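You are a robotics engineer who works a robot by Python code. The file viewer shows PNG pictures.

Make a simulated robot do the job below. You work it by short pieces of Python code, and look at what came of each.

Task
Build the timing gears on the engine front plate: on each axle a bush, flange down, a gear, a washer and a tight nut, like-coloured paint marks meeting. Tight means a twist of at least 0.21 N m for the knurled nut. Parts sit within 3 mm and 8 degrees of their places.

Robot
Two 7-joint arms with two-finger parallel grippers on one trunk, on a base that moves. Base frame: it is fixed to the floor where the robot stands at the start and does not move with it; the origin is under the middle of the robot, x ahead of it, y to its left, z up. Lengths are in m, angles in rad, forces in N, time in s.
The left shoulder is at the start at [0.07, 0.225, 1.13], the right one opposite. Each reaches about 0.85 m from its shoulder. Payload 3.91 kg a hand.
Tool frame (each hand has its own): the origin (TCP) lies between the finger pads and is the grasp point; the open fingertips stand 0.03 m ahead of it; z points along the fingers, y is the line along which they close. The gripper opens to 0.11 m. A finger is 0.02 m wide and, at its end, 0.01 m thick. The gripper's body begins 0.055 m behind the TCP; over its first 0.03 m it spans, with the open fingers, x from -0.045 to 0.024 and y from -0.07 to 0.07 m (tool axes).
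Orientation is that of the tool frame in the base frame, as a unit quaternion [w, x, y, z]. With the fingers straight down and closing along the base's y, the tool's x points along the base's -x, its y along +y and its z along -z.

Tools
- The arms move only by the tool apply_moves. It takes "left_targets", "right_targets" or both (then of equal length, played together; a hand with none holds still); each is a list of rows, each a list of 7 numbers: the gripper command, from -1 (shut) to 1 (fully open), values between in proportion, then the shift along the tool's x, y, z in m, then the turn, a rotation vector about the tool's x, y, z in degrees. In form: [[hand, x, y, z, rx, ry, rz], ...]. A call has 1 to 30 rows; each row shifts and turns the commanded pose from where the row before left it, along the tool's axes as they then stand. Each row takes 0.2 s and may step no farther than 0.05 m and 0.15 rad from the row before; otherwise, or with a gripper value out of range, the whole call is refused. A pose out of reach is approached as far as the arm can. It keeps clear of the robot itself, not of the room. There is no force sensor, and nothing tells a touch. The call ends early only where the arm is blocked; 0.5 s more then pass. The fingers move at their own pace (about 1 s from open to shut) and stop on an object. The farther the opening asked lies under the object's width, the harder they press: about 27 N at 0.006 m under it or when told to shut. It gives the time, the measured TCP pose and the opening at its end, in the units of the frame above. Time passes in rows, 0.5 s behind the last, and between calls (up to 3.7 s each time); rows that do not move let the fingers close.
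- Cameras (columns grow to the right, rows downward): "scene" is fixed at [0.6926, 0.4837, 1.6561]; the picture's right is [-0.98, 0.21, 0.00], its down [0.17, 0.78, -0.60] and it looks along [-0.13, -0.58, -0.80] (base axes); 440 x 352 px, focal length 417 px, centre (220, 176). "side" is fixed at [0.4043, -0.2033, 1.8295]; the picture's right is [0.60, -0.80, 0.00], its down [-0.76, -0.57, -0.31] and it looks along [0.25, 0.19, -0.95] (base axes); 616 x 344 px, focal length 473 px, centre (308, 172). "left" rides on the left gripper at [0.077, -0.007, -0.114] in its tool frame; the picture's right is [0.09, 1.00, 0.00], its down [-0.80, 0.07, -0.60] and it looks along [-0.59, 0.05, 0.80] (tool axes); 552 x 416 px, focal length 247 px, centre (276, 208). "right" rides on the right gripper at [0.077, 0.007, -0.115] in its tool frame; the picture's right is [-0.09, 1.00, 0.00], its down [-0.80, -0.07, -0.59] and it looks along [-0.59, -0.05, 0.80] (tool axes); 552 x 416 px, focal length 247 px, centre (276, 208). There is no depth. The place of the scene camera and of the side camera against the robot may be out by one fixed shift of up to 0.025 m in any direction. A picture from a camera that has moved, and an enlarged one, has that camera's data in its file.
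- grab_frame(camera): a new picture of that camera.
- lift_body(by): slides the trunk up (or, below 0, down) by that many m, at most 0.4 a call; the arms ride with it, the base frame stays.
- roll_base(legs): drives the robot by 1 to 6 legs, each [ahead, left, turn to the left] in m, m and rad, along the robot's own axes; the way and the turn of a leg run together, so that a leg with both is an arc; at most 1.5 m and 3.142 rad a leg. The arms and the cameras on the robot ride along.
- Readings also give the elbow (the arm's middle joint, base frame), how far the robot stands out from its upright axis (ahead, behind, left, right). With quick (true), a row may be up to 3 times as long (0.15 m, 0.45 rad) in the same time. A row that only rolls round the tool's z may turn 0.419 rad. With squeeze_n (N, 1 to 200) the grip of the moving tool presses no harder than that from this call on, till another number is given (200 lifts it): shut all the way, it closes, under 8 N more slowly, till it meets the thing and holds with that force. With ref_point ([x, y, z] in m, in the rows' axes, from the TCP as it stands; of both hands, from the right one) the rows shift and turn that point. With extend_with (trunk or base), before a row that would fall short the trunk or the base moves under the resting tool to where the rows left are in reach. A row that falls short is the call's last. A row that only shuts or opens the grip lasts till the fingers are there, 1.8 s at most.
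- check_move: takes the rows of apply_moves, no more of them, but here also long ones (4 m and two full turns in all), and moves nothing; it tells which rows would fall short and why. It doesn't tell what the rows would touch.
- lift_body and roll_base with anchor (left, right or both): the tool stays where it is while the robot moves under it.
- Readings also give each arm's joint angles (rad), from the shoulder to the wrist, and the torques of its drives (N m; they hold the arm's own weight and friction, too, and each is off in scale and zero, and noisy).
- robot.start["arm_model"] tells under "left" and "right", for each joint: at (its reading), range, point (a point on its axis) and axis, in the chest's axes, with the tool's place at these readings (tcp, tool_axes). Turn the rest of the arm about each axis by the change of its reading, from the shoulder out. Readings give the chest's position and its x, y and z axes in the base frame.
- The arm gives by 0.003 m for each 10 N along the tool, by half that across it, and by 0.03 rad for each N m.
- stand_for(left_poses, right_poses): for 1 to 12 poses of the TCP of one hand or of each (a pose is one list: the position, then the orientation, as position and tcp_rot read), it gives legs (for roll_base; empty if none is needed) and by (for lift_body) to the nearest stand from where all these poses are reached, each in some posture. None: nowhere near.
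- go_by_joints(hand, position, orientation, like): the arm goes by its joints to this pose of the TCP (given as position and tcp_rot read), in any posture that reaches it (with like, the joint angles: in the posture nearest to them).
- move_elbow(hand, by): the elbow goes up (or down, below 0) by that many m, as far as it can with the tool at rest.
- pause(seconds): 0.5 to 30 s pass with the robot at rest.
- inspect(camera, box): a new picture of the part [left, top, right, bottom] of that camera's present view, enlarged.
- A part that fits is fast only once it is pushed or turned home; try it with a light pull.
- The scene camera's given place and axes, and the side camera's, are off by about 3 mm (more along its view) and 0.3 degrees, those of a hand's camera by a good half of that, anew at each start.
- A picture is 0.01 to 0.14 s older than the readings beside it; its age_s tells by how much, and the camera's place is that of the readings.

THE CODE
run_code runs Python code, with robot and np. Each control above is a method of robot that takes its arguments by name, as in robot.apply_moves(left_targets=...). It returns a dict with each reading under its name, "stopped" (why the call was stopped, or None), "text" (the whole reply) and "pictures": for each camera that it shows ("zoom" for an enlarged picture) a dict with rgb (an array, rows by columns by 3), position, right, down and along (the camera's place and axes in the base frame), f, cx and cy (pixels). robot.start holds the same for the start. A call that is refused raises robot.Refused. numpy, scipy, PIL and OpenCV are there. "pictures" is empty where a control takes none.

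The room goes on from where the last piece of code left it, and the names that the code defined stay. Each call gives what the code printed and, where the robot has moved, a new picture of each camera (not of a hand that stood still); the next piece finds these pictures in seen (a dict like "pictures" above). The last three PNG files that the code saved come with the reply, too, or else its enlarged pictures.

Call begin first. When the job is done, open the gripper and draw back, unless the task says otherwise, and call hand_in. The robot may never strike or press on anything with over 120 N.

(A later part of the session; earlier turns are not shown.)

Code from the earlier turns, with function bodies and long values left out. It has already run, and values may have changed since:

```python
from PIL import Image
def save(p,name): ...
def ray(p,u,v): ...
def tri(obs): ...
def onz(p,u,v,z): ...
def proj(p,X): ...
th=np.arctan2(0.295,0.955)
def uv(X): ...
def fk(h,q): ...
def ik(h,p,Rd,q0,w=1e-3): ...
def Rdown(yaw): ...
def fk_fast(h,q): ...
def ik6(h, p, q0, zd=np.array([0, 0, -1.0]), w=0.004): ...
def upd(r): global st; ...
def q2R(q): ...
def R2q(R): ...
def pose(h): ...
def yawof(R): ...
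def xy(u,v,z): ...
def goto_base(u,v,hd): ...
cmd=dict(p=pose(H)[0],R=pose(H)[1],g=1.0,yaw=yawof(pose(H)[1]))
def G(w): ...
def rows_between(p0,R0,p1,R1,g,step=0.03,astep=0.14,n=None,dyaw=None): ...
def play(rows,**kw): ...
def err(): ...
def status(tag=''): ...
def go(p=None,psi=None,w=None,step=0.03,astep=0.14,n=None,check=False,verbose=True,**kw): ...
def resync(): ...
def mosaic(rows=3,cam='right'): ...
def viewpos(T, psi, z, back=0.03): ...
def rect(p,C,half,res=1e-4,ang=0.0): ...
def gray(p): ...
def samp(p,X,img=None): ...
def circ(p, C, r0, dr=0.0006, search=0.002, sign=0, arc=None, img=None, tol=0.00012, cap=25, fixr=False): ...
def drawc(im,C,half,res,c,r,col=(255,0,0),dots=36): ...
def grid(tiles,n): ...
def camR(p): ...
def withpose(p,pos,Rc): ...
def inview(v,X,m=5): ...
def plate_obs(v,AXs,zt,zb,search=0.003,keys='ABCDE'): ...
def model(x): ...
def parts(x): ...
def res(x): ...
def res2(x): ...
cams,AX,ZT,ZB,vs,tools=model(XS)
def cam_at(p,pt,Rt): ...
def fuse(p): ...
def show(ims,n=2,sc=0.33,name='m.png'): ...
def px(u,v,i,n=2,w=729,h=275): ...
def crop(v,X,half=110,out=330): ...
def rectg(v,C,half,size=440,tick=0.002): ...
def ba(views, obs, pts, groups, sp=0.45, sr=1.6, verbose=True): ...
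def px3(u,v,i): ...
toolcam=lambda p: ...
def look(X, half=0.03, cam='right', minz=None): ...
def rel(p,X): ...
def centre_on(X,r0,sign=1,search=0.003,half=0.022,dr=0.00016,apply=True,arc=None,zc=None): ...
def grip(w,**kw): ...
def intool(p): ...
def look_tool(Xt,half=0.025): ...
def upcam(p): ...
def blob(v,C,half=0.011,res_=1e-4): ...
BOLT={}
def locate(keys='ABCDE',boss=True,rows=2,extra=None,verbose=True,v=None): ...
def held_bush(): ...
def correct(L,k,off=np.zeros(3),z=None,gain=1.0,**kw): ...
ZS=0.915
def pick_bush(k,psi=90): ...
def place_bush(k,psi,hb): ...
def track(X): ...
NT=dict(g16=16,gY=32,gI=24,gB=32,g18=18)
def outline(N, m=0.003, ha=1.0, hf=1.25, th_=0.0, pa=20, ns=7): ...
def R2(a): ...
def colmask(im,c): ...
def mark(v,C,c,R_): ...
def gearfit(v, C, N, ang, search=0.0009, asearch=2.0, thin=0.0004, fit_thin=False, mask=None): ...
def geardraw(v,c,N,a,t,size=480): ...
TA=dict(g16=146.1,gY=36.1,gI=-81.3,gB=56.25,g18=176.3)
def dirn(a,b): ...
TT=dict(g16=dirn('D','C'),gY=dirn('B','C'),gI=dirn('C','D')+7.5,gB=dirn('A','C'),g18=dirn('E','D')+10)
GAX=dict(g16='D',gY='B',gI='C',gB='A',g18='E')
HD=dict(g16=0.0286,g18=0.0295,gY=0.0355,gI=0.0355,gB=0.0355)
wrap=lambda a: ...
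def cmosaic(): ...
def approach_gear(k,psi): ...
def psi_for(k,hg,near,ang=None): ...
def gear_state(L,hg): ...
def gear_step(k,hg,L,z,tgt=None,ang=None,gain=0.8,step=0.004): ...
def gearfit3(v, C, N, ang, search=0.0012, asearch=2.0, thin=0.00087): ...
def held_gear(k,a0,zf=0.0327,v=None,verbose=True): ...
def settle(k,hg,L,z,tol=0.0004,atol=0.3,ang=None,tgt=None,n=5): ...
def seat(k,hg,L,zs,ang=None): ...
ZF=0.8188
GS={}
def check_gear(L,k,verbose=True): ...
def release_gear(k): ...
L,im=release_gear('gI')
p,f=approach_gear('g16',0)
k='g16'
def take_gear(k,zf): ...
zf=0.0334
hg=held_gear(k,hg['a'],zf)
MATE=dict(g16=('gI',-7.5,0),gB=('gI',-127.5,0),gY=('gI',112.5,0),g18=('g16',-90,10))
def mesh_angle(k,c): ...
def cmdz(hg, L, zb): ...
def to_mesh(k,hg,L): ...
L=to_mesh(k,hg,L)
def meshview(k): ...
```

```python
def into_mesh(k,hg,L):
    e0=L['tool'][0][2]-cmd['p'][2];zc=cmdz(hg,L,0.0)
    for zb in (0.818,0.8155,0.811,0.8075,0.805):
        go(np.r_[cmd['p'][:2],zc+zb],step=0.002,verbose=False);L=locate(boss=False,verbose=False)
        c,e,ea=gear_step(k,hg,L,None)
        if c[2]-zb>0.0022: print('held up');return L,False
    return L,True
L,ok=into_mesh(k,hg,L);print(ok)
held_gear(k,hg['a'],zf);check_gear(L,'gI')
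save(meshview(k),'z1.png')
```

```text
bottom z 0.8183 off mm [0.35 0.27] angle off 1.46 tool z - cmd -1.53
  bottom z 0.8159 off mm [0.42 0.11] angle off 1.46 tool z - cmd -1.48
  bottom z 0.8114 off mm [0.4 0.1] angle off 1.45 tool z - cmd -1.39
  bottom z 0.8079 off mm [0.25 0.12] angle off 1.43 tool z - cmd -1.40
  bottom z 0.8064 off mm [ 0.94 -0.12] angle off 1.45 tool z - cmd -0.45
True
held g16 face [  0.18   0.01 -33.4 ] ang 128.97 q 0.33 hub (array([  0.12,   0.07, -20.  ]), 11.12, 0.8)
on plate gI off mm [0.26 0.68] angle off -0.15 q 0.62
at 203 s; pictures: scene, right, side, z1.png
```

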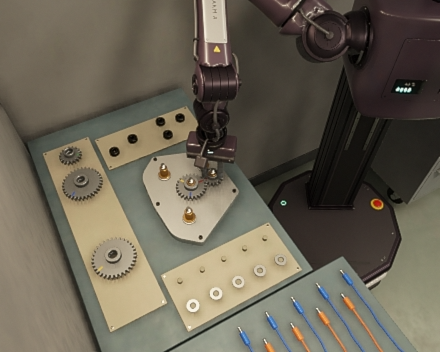

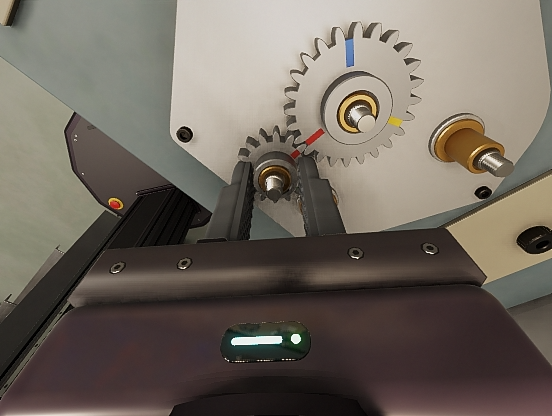

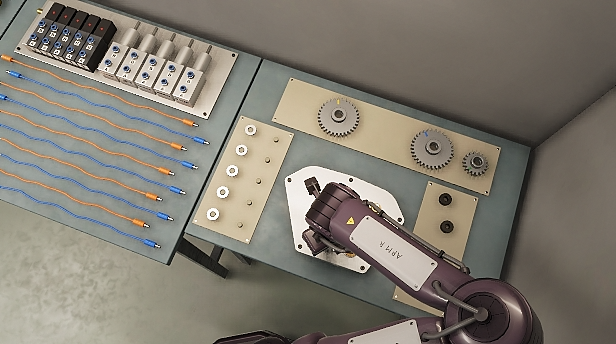

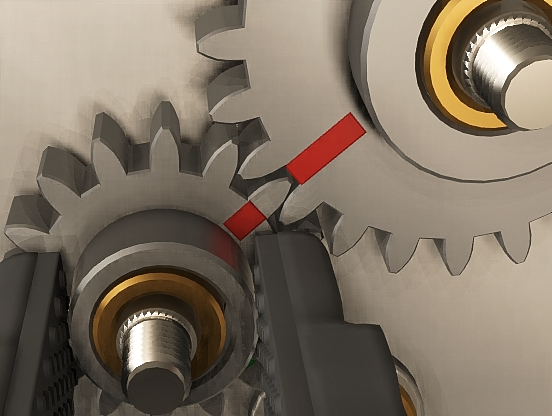

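```python
L,im=release_gear('g16');Image.fromarray(np.hstack([im,check_gear(L,'gI')])).save('z1.png')
go(xy(0.64,-0.34,ZS+0.005),psi=100,verbose=False)
go(xy(0.74,-0.48,ZS+0.005),psi=20,verbose=False)
k='g18'
p,f=approach_gear(k,-35);save(p,'z2.png')
```

```text
locate ['b2', 'b3', 'Ct', 'Dt'] max res 0.4 tool-cmd mm [-1.15 -0.6  -1.77] deg [ 0.01 -0.01  0.2 ] sd [0.09 0.1  0.15 1.26 1.11 0.58]
on plate g16 off mm [ 0.69 -0.27] angle off 1.39 q 0.51
on plate gI off mm [0.31 0.61] angle off -0.19 q 0.55
 p [ 0.952  -0.2932  0.8482] psi -35.0 err mm [-0.37  1.42 -1.8 ] deg [ 0.11 -0.02  0.  ] w 0.0472 q [-0.36  1.72 -0.77  0.52 -0.91  1.02  2.52] elb [ 0.53 -0.43  1.16] zc 1.1296
seen [ 952.61 -294.6   812.06] r 11.181 q 0.99 in tool [-0.4  -0.07 37.43]
seen [ 952.29 -294.6   812.06] r 11.119 q 0.98 in tool [ 0.23 -0.1  19.85]
 p [ 0.9523 -0.2932  0.8308] psi -35.0 err mm [-0.42  1.58 -1.7 ] deg [0.02 0.11 0.23] w 0.0472 q [-0.42  1.7  -0.74  0.53 -0.82  1.01  2.59] elb [ 0.53 -0.43  1.15] zc 1.1296
at 218 s; pictures: scene, right, side, z1.png, z2.png
```

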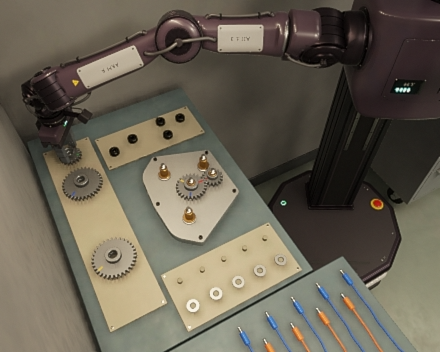

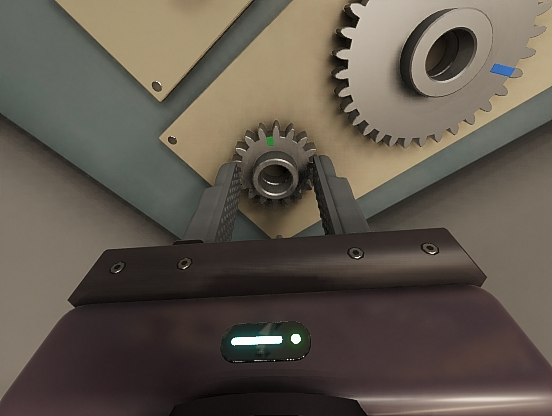

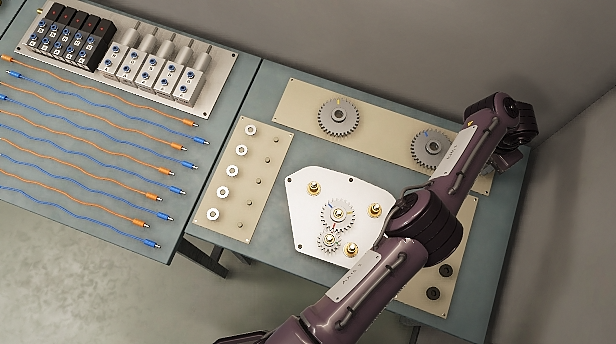

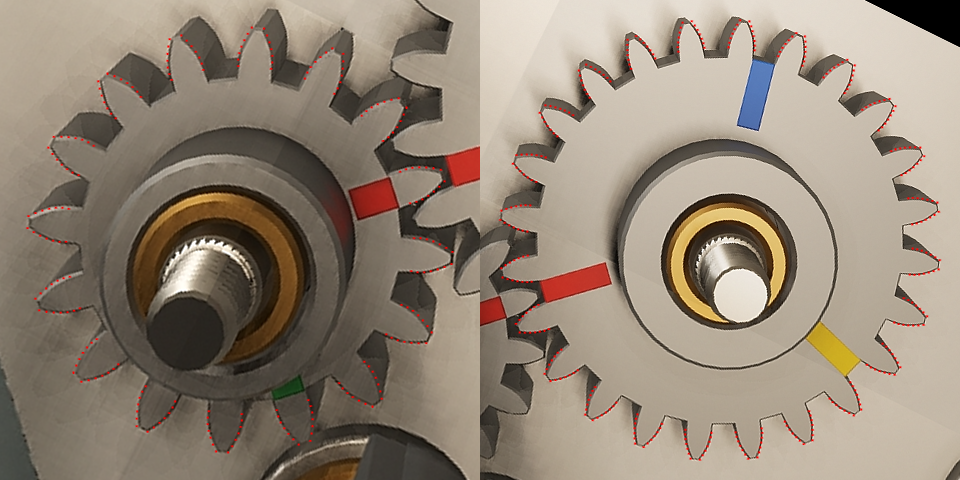

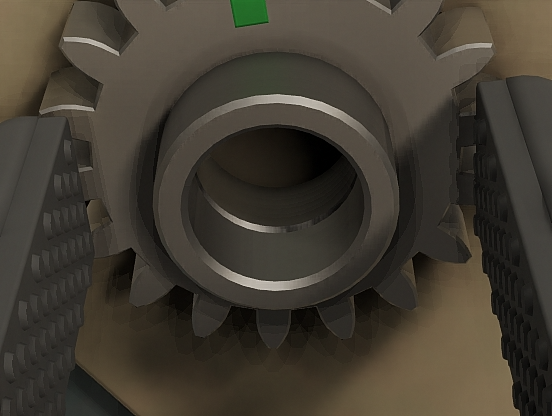

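```python
zf=0.0333
hg=take_gear(k,zf);Image.fromarray(hg['img']).save('z1.png')
go(xy(0.72,-0.46,ZS),psi=20,verbose=False)
go(xy(0.62,-0.36,ZS),psi=90,verbose=False)
go(np.r_[AX['E'],ZS],psi=psi_for(k,hg,265))
go(np.r_[AX['E'],0.901],verbose=False);L=locate(boss=False,rows=3)
hg=held_gear(k,hg['a'],zf);check_gear(L,'g16')
L=to_mesh(k,hg,L)
save(meshview(k),'z2.png')
```

```text
width 0.0284
 p [ 0.9528 -0.2924  0.9121] psi -35.0 err mm [ 0.08  2.38 -2.9 ] deg [-0.08  0.24  0.23] w 0.0284 q [-0.33  1.83 -0.84  0.5  -1.02  1.13  2.43] elb [ 0.53 -0.42  1.19] zc 1.1296
held g18 face [ -0.64   0.08 -33.3 ] ang 194.04 q 0.43 hub (array([ -0.63,   0.06, -19.9 ]), 11.12, 0.8)
 p [ 0.6099 -0.1759  0.915 ] psi 265.0 err mm [-0.62  0.9   0.  ] deg [0.05 0.25 0.39] w 0.0284 q [ 0.96  2.49 -1.17  2.38 -1.21  0.32 -1.96] elb [ 0.34 -0.55  1.27] zc 1.1285
locate ['b1', 'b2', 'Bt', 'Ct', 'Dt'] max res 1.0 tool-cmd mm [-0.92 -0.56 -1.94] deg [-0.13  0.17  0.22] sd [0.07 0.06 0.18 0.91 1.12 0.46]
held g18 face [ -0.59   0.12 -33.3 ] ang 194.10 q 0.37 hub (array([ -0.55,   0.06, -19.9 ]), 11.13, 0.89)
on plate g16 off mm [ 0.76 -0.24] angle off 1.51 q 0.48
mesh angle off nominal -2.80
  bottom z 0.8533 off mm [-1.06 -0.07] angle off 3.09 tool z - cmd -1.94
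  bottom z 0.8386 off mm [0.53 0.07] angle off 0.74 tool z - cmd -1.31
  bottom z 0.8362 off mm [-0.44  0.2 ] angle off 0.26 tool z - cmd -0.57
  bottom z 0.8358 off mm [-0.6   0.11] angle off 0.29 tool z - cmd -1.04
  bottom z 0.8354 off mm [ 0.44 -0.09] angle off -0.22 tool z - cmd -1.37
  bottom z 0.8359 off mm [ 0.25 -0.15] angle off -0.21 tool z - cmd -0.90
  bottom z 0.8359 off mm [ 0.25 -0.15] angle off -0.21 tool z - cmd -0.90
  bottom z 0.8292 off mm [ 0.18 -0.1 ] angle off -0.22 tool z - cmd -0.74
on plate g16 off mm [ 0.62 -0.2 ] angle off 1.38 q 0.41
  bottom z 0.8218 off mm [ 0.06 -0.38] angle off -0.51 tool z - cmd -0.44
  bottom z 0.8213 off mm [0.27 0.3 ] angle off -0.91 tool z - cmd -0.98
  bottom z 0.8217 off mm [-0.04  0.63] angle off 0.20 tool z - cmd -0.51
  bottom z 0.8213 off mm [0.09 0.74] angle off -0.16 tool z - cmd -0.93
  bottom z 0.8209 off mm [-0.2  -0.18] angle off 0.93 tool z - cmd -1.34
at 239 s; pictures: scene, right, side, z1.png, z2.png
```

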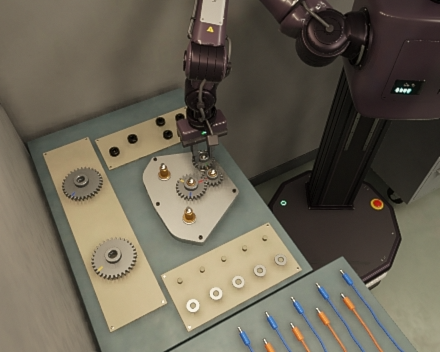

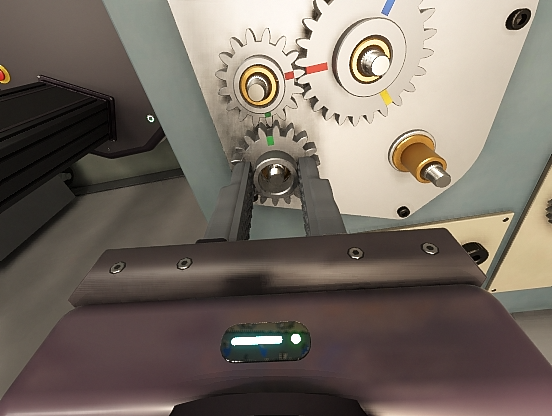

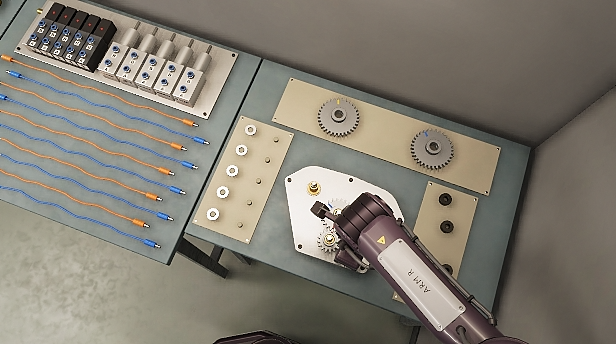

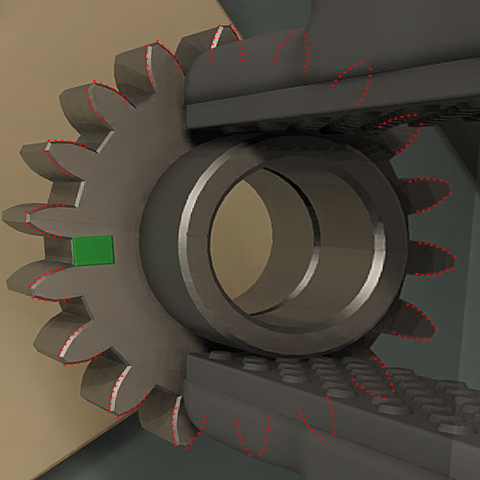

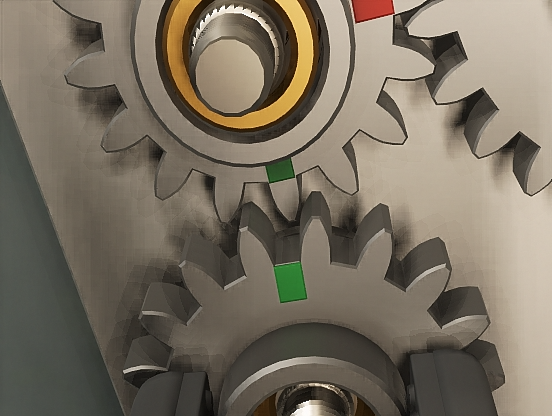

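```python
go(psi=np.degrees(cmd['yaw']-th)-0.6,verbose=False);L=locate(boss=False,verbose=False)
gear_step(k,hg,L,None,ang=mesh_angle(k,gear_state(L,hg)[0]))
L,ok=into_mesh(k,hg,L);print(ok)
held_gear(k,hg['a'],zf);check_gear(L,'g16')
save(meshview(k),'z1.png')
```

```text
bottom z 0.8213 off mm [ 0.35 -0.62] angle off -0.39 tool z - cmd -0.89
  bottom z 0.8180 off mm [ 0.4  -0.63] angle off -2.49 tool z - cmd -0.89
  bottom z 0.8154 off mm [-0.49 -0.46] angle off -2.50 tool z - cmd -0.99
  bottom z 0.8110 off mm [-0.38 -0.53] angle off -2.50 tool z - cmd -0.91
  bottom z 0.8069 off mm [-0.06 -0.67] angle off -2.48 tool z - cmd -1.44
  bottom z 0.8066 off mm [ 0.15 -0.63] angle off -2.50 tool z - cmd 0.67
True
held g18 face [ -0.55   0.1  -33.3 ] ang 194.05 q 0.39 hub (array([ -0.57,   0.06, -19.9 ]), 11.12, 0.82)
on plate g16 off mm [ 0.6  -0.18] angle off 1.42 q 0.42
at 243 s; pictures: scene, right, side, z1.png
```

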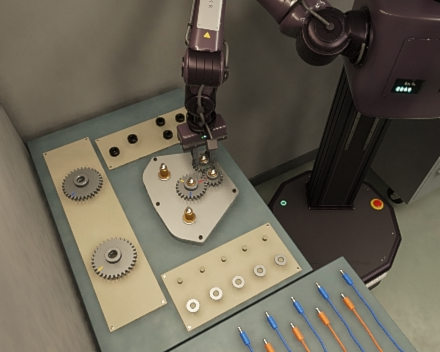

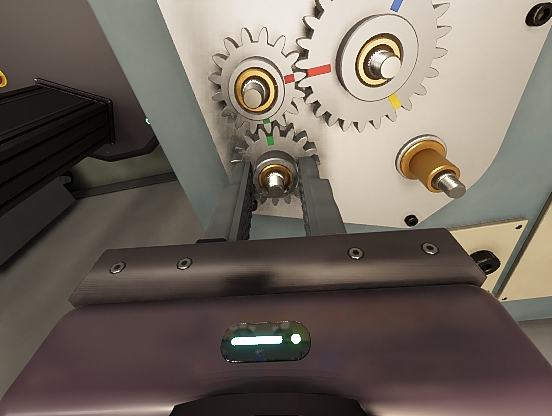

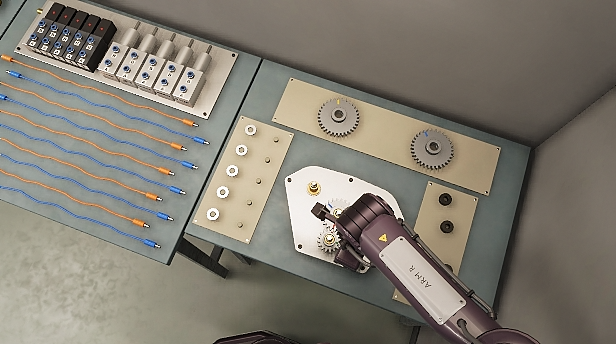

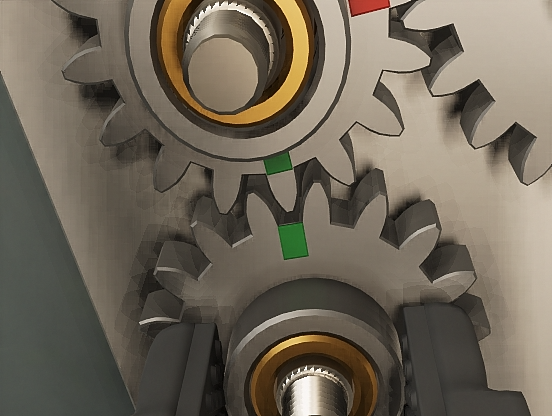

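```python
L,im=release_gear('g18');Image.fromarray(np.hstack([im,check_gear(L,'g16')])).save('z1.png')
go(xy(0.70,-0.42,ZS),psi=275,verbose=False)
k='gB'
p,f=approach_gear(k,275);save(p,'z2.png')
```

```text
locate ['b2', 'b4', 'Ct', 'Dt', 'Et'] max res 0.3 tool-cmd mm [-1.14 -0.33 -1.32] deg [ 0.08 -0.04  0.19] sd [0.09 0.08 0.13 1.22 1.2  0.57]
on plate g18 off mm [ 0.08 -0.41] angle off -2.68 q 0.53
on plate g16 off mm [ 0.72 -0.3 ] angle off 1.31 q 0.42
 p [ 0.9234 -0.1904  0.8493] psi 275.0 err mm [ 0.56  3.39 -0.7 ] deg [0.06 0.1  0.26] w 0.0535 q [-0.23  1.89 -0.74  0.92 -0.87  0.82 -2.62] elb [ 0.53 -0.42  1.2 ] zc 1.1278
seen [ 922.47 -194.77  812.06] r 11.150 q 0.95 in tool [-1.62 -1.34 37.64]
seen [ 922.69 -194.41  812.06] r 11.121 q 1.00 in tool [ 0.41  1.02 19.66]
seen [ 923.18 -193.72  812.06] r 11.103 q 0.97 in tool [ 0.55  1.16 19.65]
 p [ 0.9226 -0.1946  0.8315] psi 275.0 err mm [-0.34  0.41 -1.  ] deg [-0.03  0.16  0.26] w 0.0535 q [-0.24  1.86 -0.74  0.91 -0.84  0.79 -2.61] elb [ 0.53 -0.42  1.2 ] zc 1.1278
at 252 s; pictures: scene, right, side, z1.png, z2.png
```

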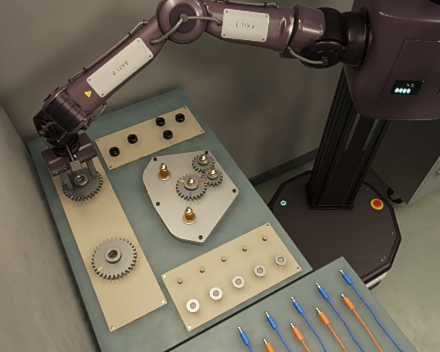

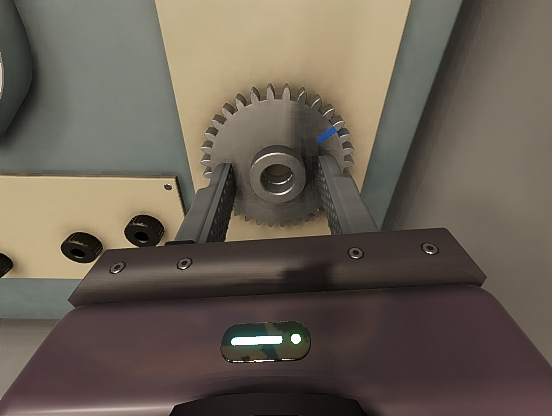

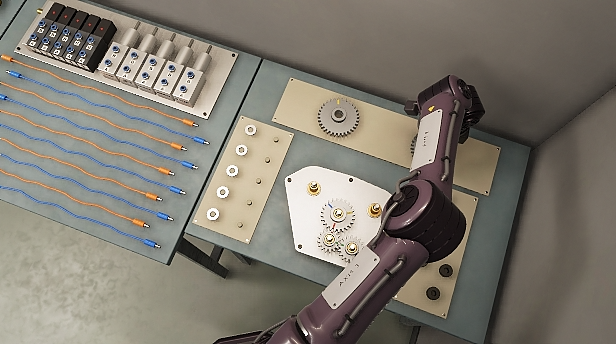

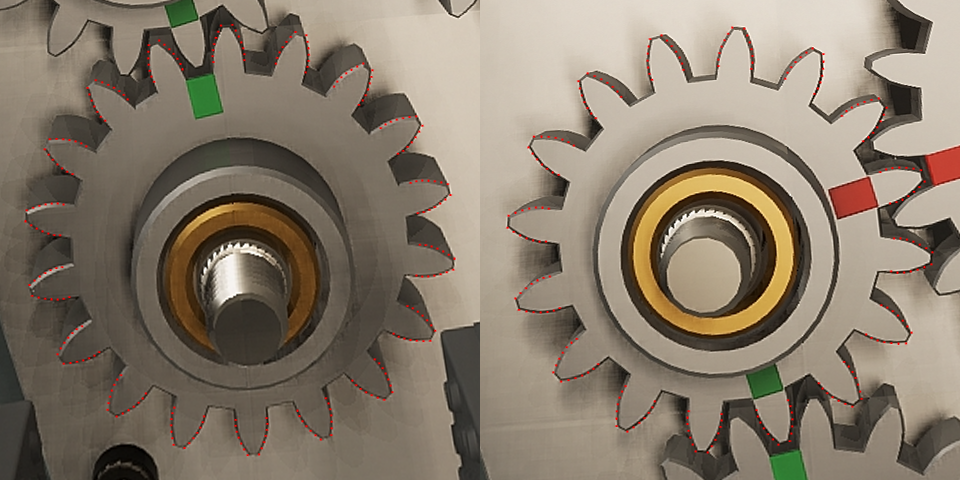

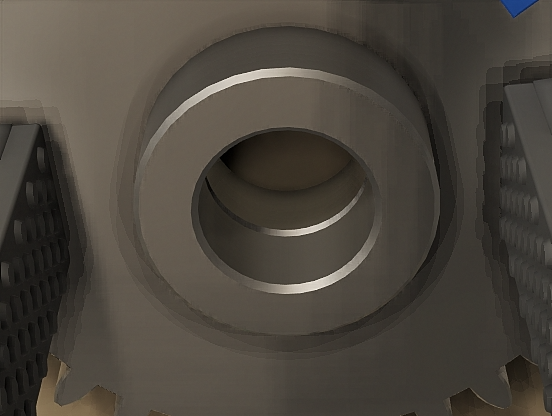

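```python
zf=0.0333
hg=take_gear(k,zf);Image.fromarray(hg['img']).save('z1.png')
go(xy(0.68,-0.32,ZS+0.003),step=0.02,verbose=False)
go(np.r_[AX['A'],ZS+0.003],psi=psi_for(k,hg,115))
go(np.r_[AX['A'],0.903],verbose=False);L=locate(boss=False,rows=3)
hg=held_gear(k,hg['a'],zf);check_gear(L,'gI')
gear_step(k,hg,L,None);show([L],1,0.6)
```

```text
width 0.0356
 p [ 0.9212 -0.1934  0.9146] psi 275.0 err mm [-1.74  1.61 -0.4 ] deg [0.03 0.25 0.26] w 0.0356 q [-0.14  2.03 -0.84  0.97 -0.91  0.91 -2.64] elb [ 0.51 -0.41  1.24] zc 1.1294
held gB face [  0.58   0.08 -33.3 ] ang -236.20 q 0.63 hub (array([  0.61,   0.04, -19.9 ]), 11.15, 0.87)
 p [ 0.6726 -0.0283  0.9174] psi 115.3 err mm [-1.2   1.16 -0.6 ] deg [-0.01  0.26  0.15] w 0.0356 q [ 0.38  2.06 -0.58  1.97 -1.24  0.36  0.83] elb [ 0.48 -0.46  1.26] zc 1.13
locate ['b3', 'Ct', 'Dt', 'Et'] max res 0.9 tool-cmd mm [-2.61  0.19 -1.17] deg [-0.05  0.21  0.28] sd [0.14 0.1  0.29 1.46 1.54 0.69]
held gB face [  0.63  -0.   -33.3 ] ang -236.38 q 0.31 hub (array([  0.59,   0.04, -19.9 ]), 11.12, 0.8)
on plate gI off mm [0.17 0.43] angle off -0.40 q 0.34
  bottom z 0.8560 off mm [-3.2   0.61] angle off 0.10 tool z - cmd -1.17
at 264 s; pictures: scene, right, side, z1.png, m.png
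```

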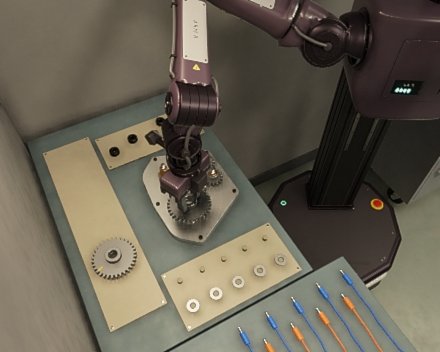

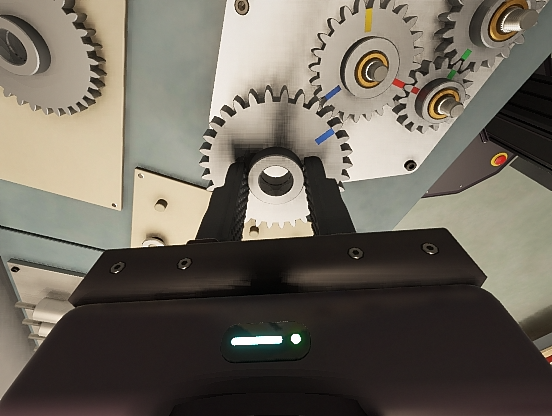

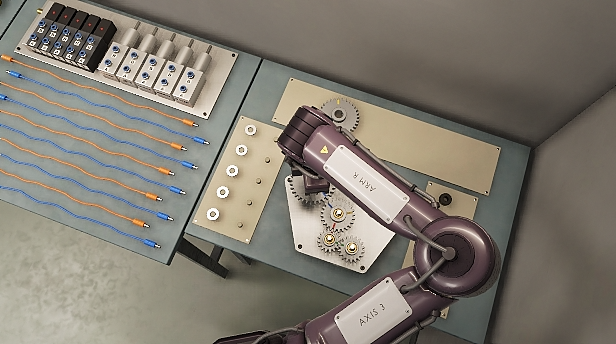

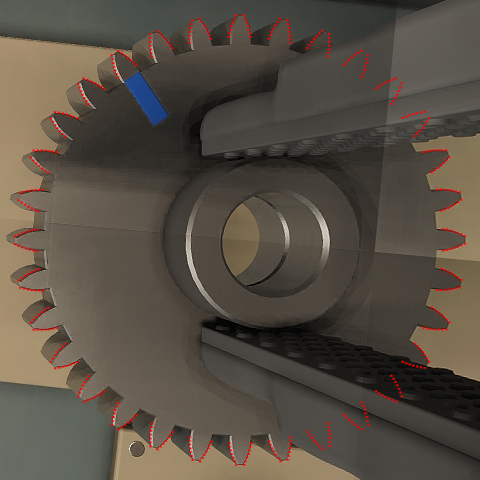

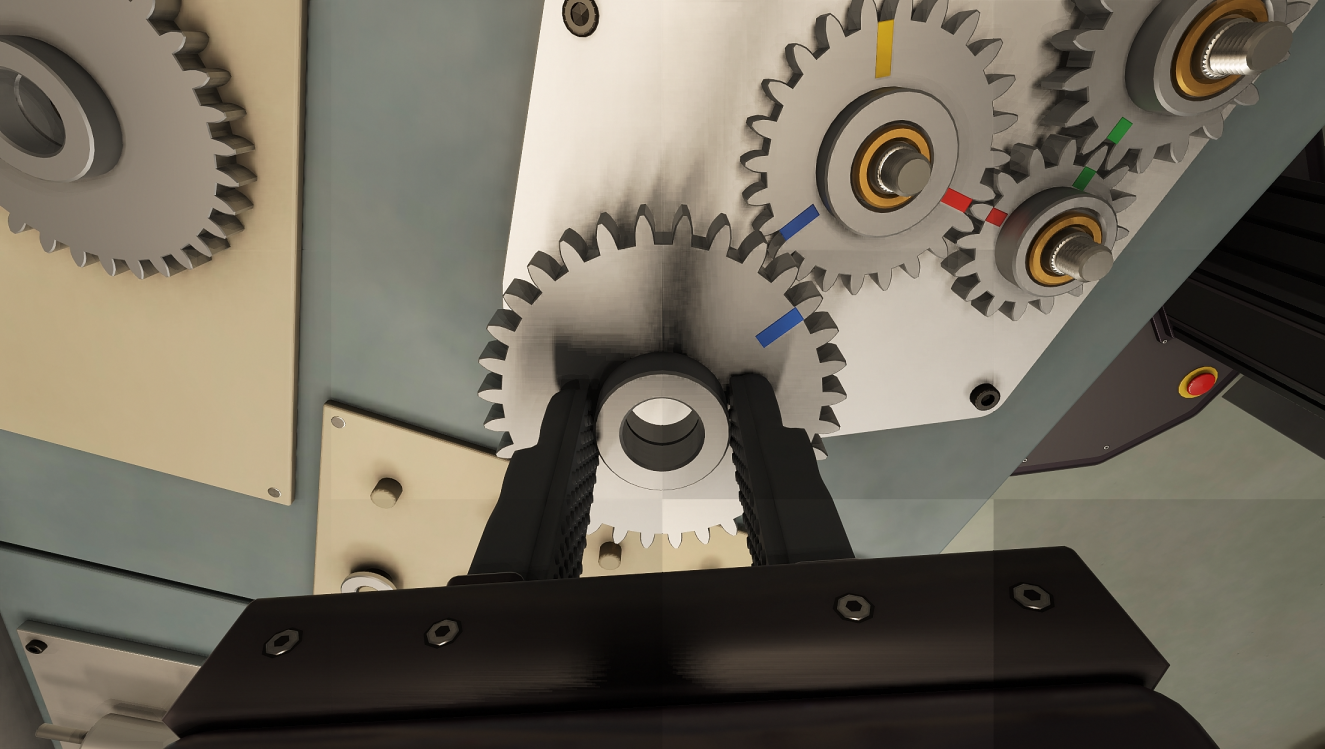

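```python
gear_step(k,hg,L,cmd['p'][2],gain=0.9);L=locate(boss=False,rows=3)
hg=held_gear(k,hg['a'],zf);im=check_gear(L,'gI')
Image.fromarray(np.hstack([hg['img'],im])).save('z1.png')
L=to_mesh(k,hg,L)
held_gear(k,hg['a'],zf)
save(meshview(k),'z2.png')
```

```text
bottom z 0.8560 off mm [-3.2   0.61] angle off 0.10 tool z - cmd -1.17
locate ['b3', 'Ct', 'Dt'] max res 0.5 tool-cmd mm [-2.05  0.26 -0.62] deg [-0.12  0.16  0.34] sd [0.16 0.13 0.4  2.17 1.71 0.98]
held gB face [  0.59   0.01 -33.3 ] ang -236.37 q 0.33 hub (array([  0.6 ,   0.03, -19.9 ]), 11.11, 0.77)
on plate gI off mm [0.09 0.46] angle off -0.24 q 0.37
mesh angle off nominal 0.15
  bottom z 0.8566 off mm [0.29 0.04] angle off -0.07 tool z - cmd -0.62
  bottom z 0.8387 off mm [1.08 0.7 ] angle off -0.07 tool z - cmd 0.12
  bottom z 0.8349 off mm [-0.07 -0.63] angle off -0.03 tool z - cmd -0.45
  bottom z 0.8357 off mm [0.27 0.77] angle off -0.03 tool z - cmd 0.28
  bottom z 0.8351 off mm [ 0.17 -0.05] angle off -0.04 tool z - cmd -0.31
  bottom z 0.8351 off mm [ 0.17 -0.05] angle off -0.04 tool z - cmd -0.31
  bottom z 0.8290 off mm [ 0.53 -0.05] angle off -0.02 tool z - cmd -0.28
on plate gI off mm [0.19 0.44] angle off -0.47 q 0.40
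  bottom z 0.8215 off mm [-0.21 -0.51] angle off -0.43 tool z - cmd -0.32
  bottom z 0.8212 off mm [-0.33 -0.38] angle off -0.61 tool z - cmd -0.57
  bottom z 0.8210 off mm [-0.26 -0.34] angle off -0.37 tool z - cmd -0.79
  bottom z 0.8212 off mm [-0.06  0.09] angle off 0.09 tool z - cmd -0.58
held gB face [  1.11   0.15 -33.3 ] ang -236.26 q 0.30 hub (array([  0.56,   0.03, -19.9 ]), 11.14, 0.99)
at 271 s; pictures: scene, right, side, z1.png, z2.png
```

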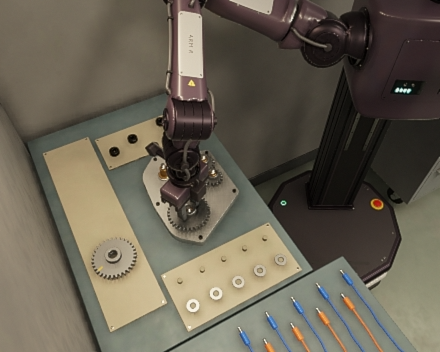

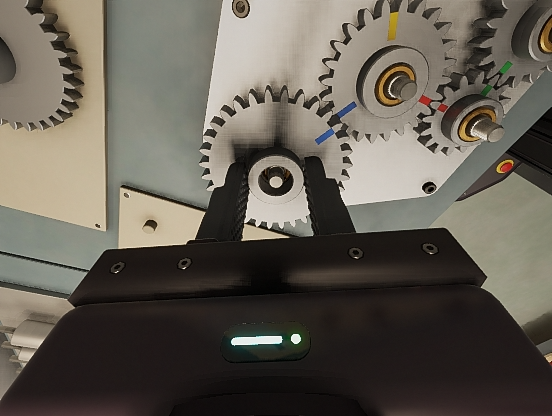

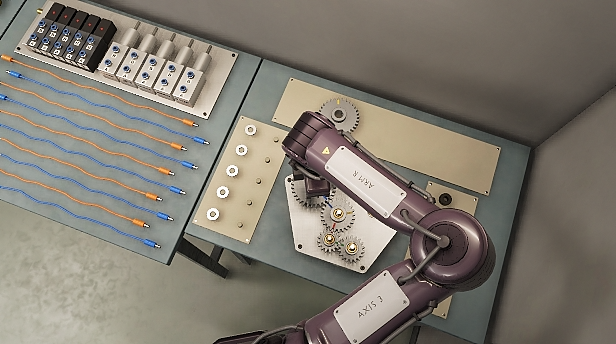

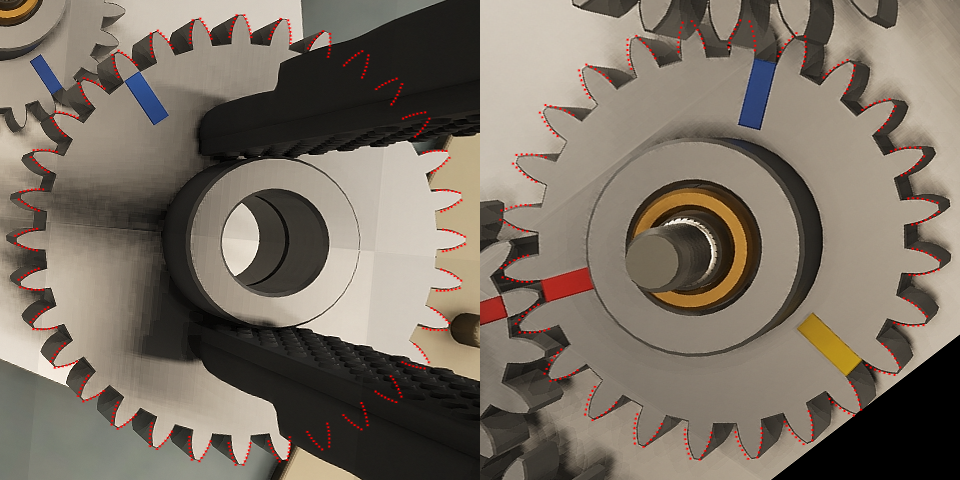

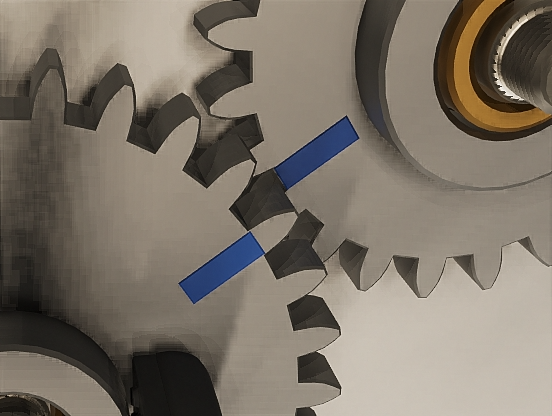

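```python
L,ok=into_mesh(k,hg,L);print(ok)
held_gear(k,hg['a'],zf);check_gear(L,'gI')
save(meshview(k),'z1.png')
```

```text
bottom z 0.8189 off mm [0.42 0.51] angle off 0.63 tool z - cmd 0.27
  bottom z 0.8157 off mm [-0.24  0.22] angle off 1.08 tool z - cmd -0.34
  bottom z 0.8112 off mm [0.2  0.24] angle off 0.97 tool z - cmd -0.34
  bottom z 0.8075 off mm [0.21 0.1 ] angle off 0.97 tool z - cmd -0.55
  bottom z 0.8061 off mm [ 0.16 -0.02] angle off 0.98 tool z - cmd 0.56
True
held gB face [  0.86   0.03 -33.3 ] ang -236.51 q 0.35 hub (array([  0.56,   0.03, -19.9 ]), 11.13, 0.88)
on plate gI off mm [0.3  0.43] angle off -0.97 q 0.48
at 275 s; pictures: scene, right, side, z1.png
```

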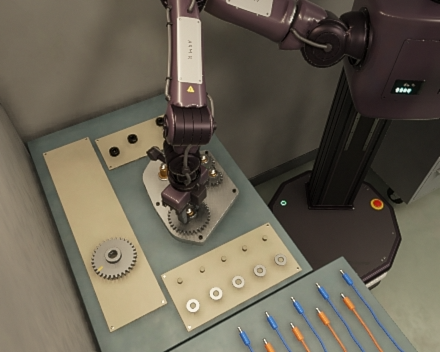

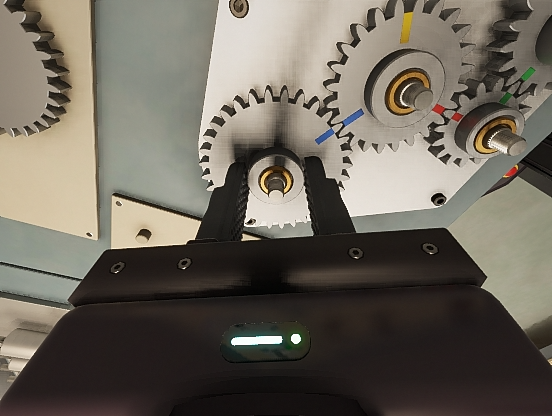

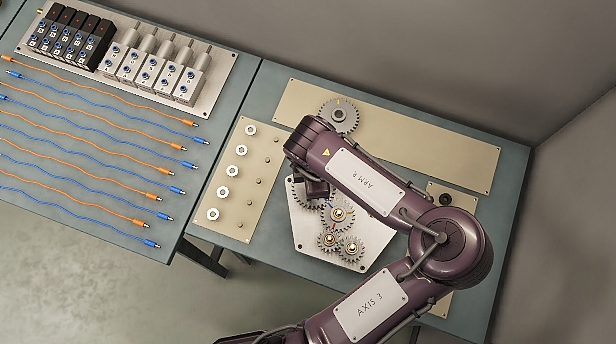

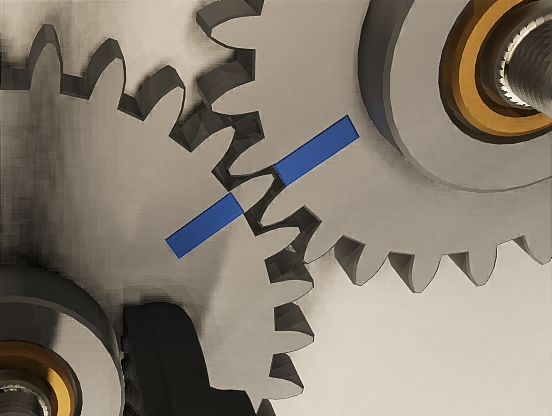

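```python
L,im=release_gear('gB');Image.fromarray(np.hstack([im,check_gear(L,'gI')])).save('z1.png')
cmd['p']=cmd['p']+[-0.0013,0,-0.0005]
go(xy(0.66,-0.22,ZS),psi=270,verbose=False)
k='gY'
p,f=approach_gear(k,270);save(p,'z2.png')
```

```text
locate ['b0', 'b3', 'At', 'Ct', 'Dt'] max res 7.8 tool-cmd mm [-0.71  0.31  0.4 ] deg [-0.11 -0.04  0.18] sd [0.1  0.12 0.19 1.61 1.26 0.66]
on plate gB off mm [-0.01  0.28] angle off 1.15 q 0.33
on plate gI off mm [0.43 0.37] angle off -0.65 q 0.36
 p [0.8575 0.0336 0.8481] psi 270.0 err mm [ 0.42  2.4  -1.9 ] deg [-0.02  0.16  0.4 ] w 0.0537 q [-0.82  2.21 -0.23  1.1  -0.58  0.84 -1.88] elb [ 0.54 -0.3   1.24] zc 1.1298
seen [856.29  31.26 812.06] r 11.155 q 0.93 in tool [-0.16 -0.85 37.35]
seen [856.38  31.77 812.06] r 11.124 q 0.74 in tool [ 0.65  0.44 20.05]
seen [856.77  31.72 812.06] r 11.102 q 0.77 in tool [-0.42  0.07 20.33]
 p [0.8572 0.0333 0.8319] psi 270.0 err mm [ 0.72  1.73 -0.6 ] deg [-0.02  0.16  0.4 ] w 0.0537 q [-0.87  2.2  -0.2   1.09 -0.56  0.82 -1.86] elb [ 0.55 -0.3   1.23] zc 1.1298
at 287 s; pictures: scene, right, side, z1.png, z2.png
```

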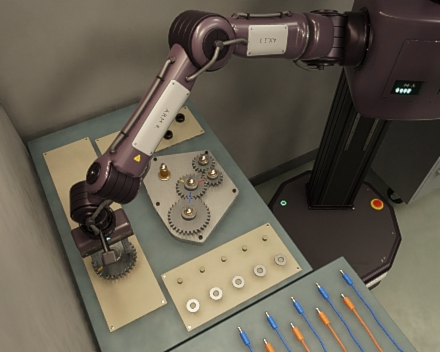

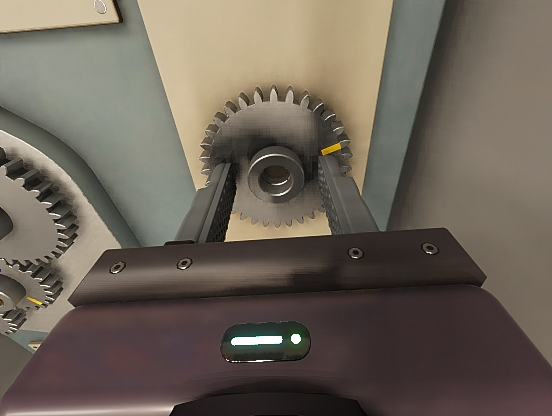

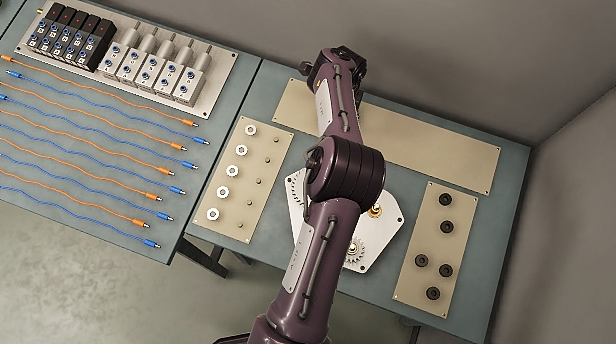

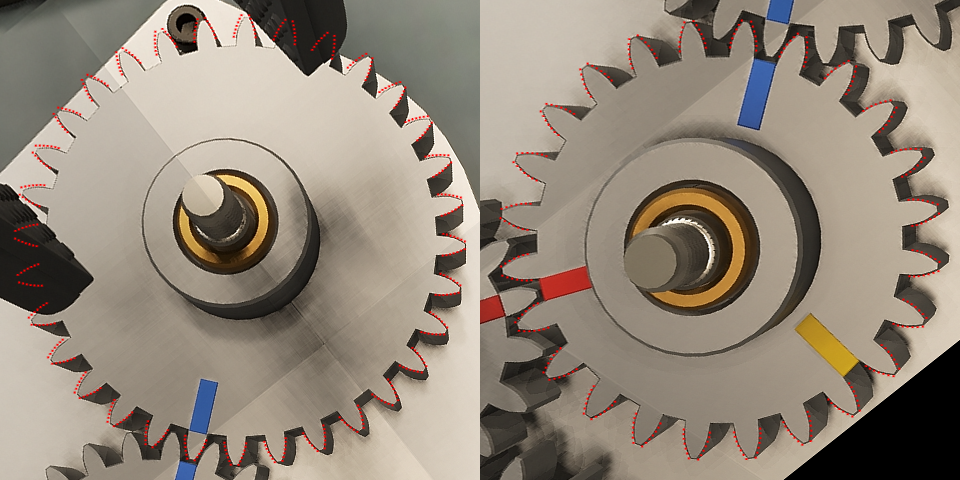

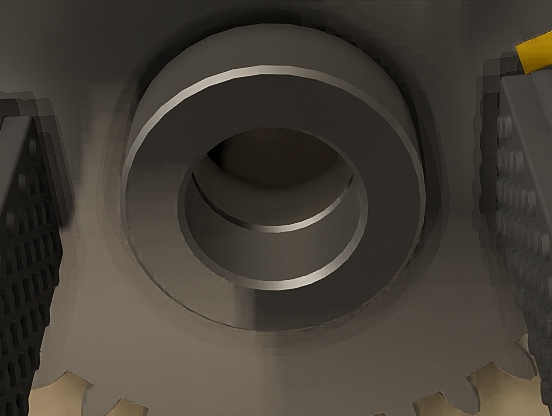

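```python
BOLT_ALL=dict(BOLT);BOLT.pop(0)
zf=0.0339
hg=take_gear(k,zf);hg0=dict(hg)
go(xy(0.66,-0.26,ZS+0.004),step=0.02,verbose=False)
go(xy(0.64,-0.33,ZS+0.004),psi=100,verbose=False)
go(np.r_[AX['B'],ZS+0.004],psi=psi_for(k,hg,10))
go(np.r_[AX['B'],0.904],verbose=False);L=locate(boss=False,rows=3)
hg=held_gear(k,hg['a'],zf);im=check_gear(L,'gI');Image.fromarray(np.hstack([hg0['img'],hg['img'],im])).save('z1.png')
gear_step(k,hg,L,None);show([L],1,0.6)
```

```text
width 0.0351
 p [0.8561 0.0333 0.9141] psi 270.0 err mm [-0.38  1.73 -0.9 ] deg [-0.02  0.16  0.4 ] w 0.0351 q [-0.65  2.29 -0.34  1.13 -0.64  0.93 -1.91] elb [ 0.53 -0.3   1.27] zc 1.1293
held gY face [  0.41   0.09 -33.9 ] ang -251.27 q 0.58 hub (array([  0.69,   0.06, -20.5 ]), 10.99, 0.65)
 p [ 0.7169 -0.1695  0.9182] psi 10.4 err mm [ 2.32 -0.39 -0.8 ] deg [0.22 0.05 0.21] w 0.0351 q [ 0.84  2.3  -1.14  1.97 -1.24  0.36  2.27] elb [ 0.4  -0.53  1.26] zc 1.1281
locate ['At', 'Ct'] max res 0.2 tool-cmd mm [ 1.49 -0.97 -1.15] deg [-0.02  0.12  0.35] sd [0.19 0.2  0.69 2.93 3.02 0.92]
held gY face [  0.45   0.09 -33.9 ] ang -251.37 q 0.37 hub (array([  0.71,   0.03, -20.5 ]), 10.97, 0.64)
on plate gI off mm [0.12 0.41] angle off -0.56 q 0.38
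  bottom z 0.8564 off mm [ 1.75 -0.7 ] angle off 0.25 tool z - cmd -1.15
at 300 s; pictures: scene, right, side, z1.png, m.png
```

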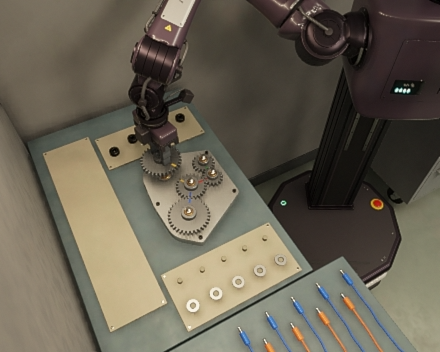

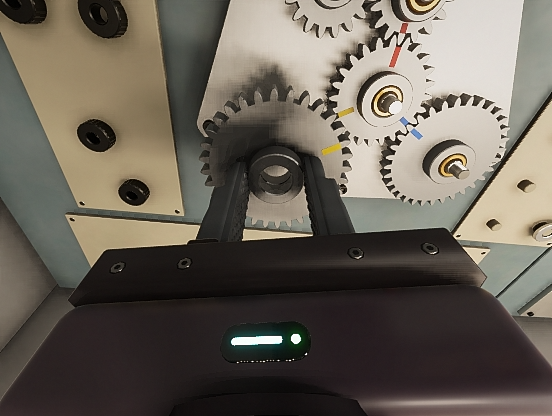

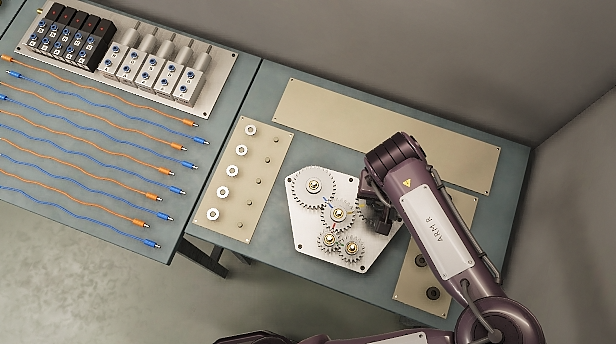

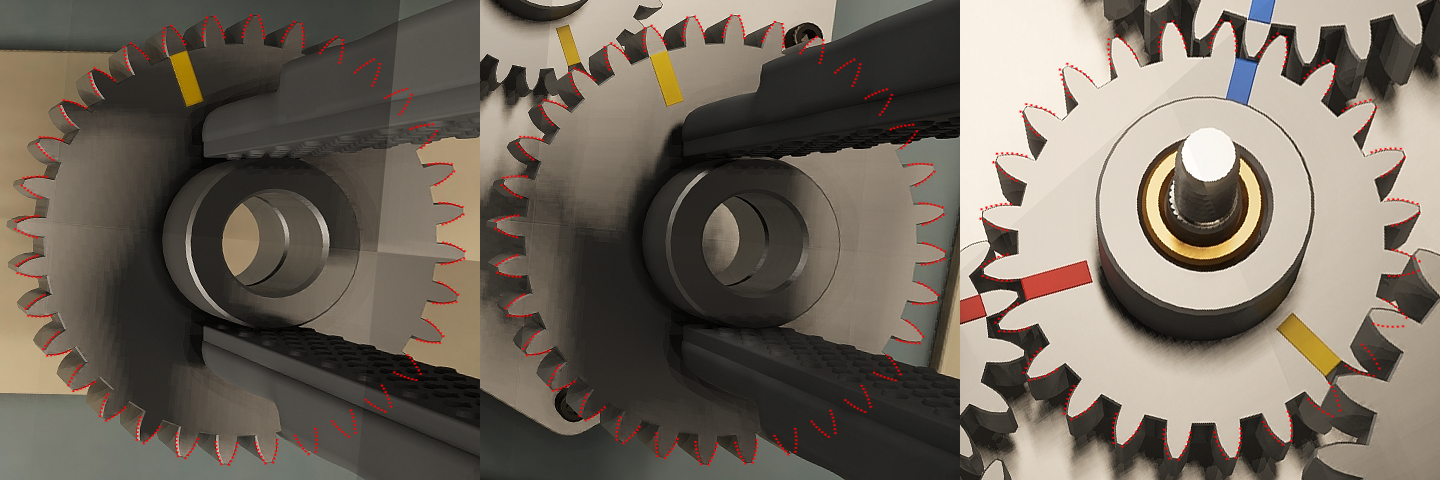

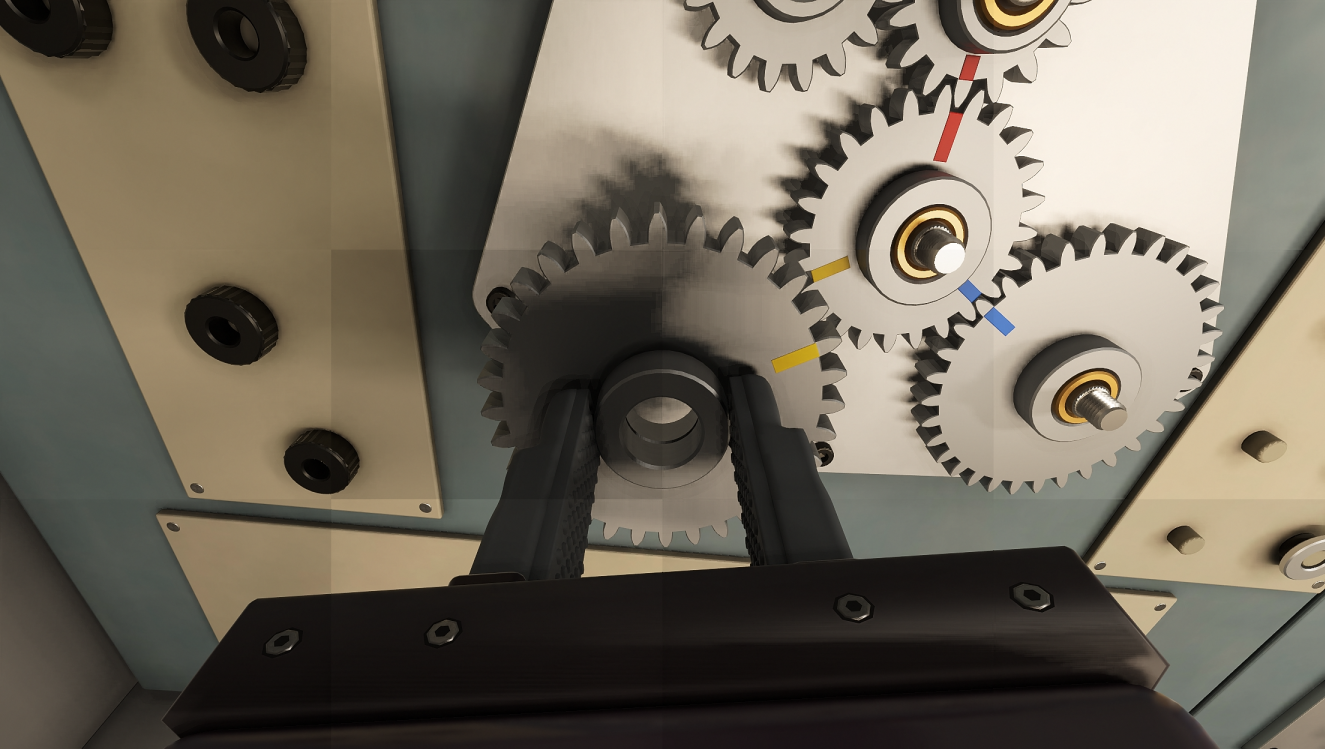

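```python
hg=dict(hg0)
gear_step(k,hg,L,cmd['p'][2],gain=0.8);L=locate(boss=False)
gear_step(k,hg,L,cmdz(hg,L,0.838));L=locate(boss=False)
gear_step(k,hg,L,None);check_gear(L,'gI')
Image.fromarray(crop(L,np.r_[AX['B'],0.848],150,600)).save('z1.png')
```

```text
bottom z 0.8564 off mm [ 1.72 -0.72] angle off 0.35 tool z - cmd -1.15
locate ['At', 'Ct'] max res 0.1 tool-cmd mm [ 0.96 -1.27 -0.79] deg [-0.01  0.1   0.2 ] sd [0.18 0.19 0.59 2.54 2.97 0.89]
  bottom z 0.8568 off mm [-0.17 -0.44] angle off -0.08 tool z - cmd -0.79
locate ['At', 'Ct'] max res 0.1 tool-cmd mm [ 0.88 -0.62 -1.4 ] deg [-0.07  0.08  0.06] sd [0.13 0.22 0.63 2.74 2.98 0.81]
  bottom z 0.8374 off mm [-0.1   0.51] angle off -0.16 tool z - cmd -1.40
on plate gI off mm [0.24 0.37] angle off -0.45 q 0.36
at 302 s; pictures: scene, right, side, z1.png
```

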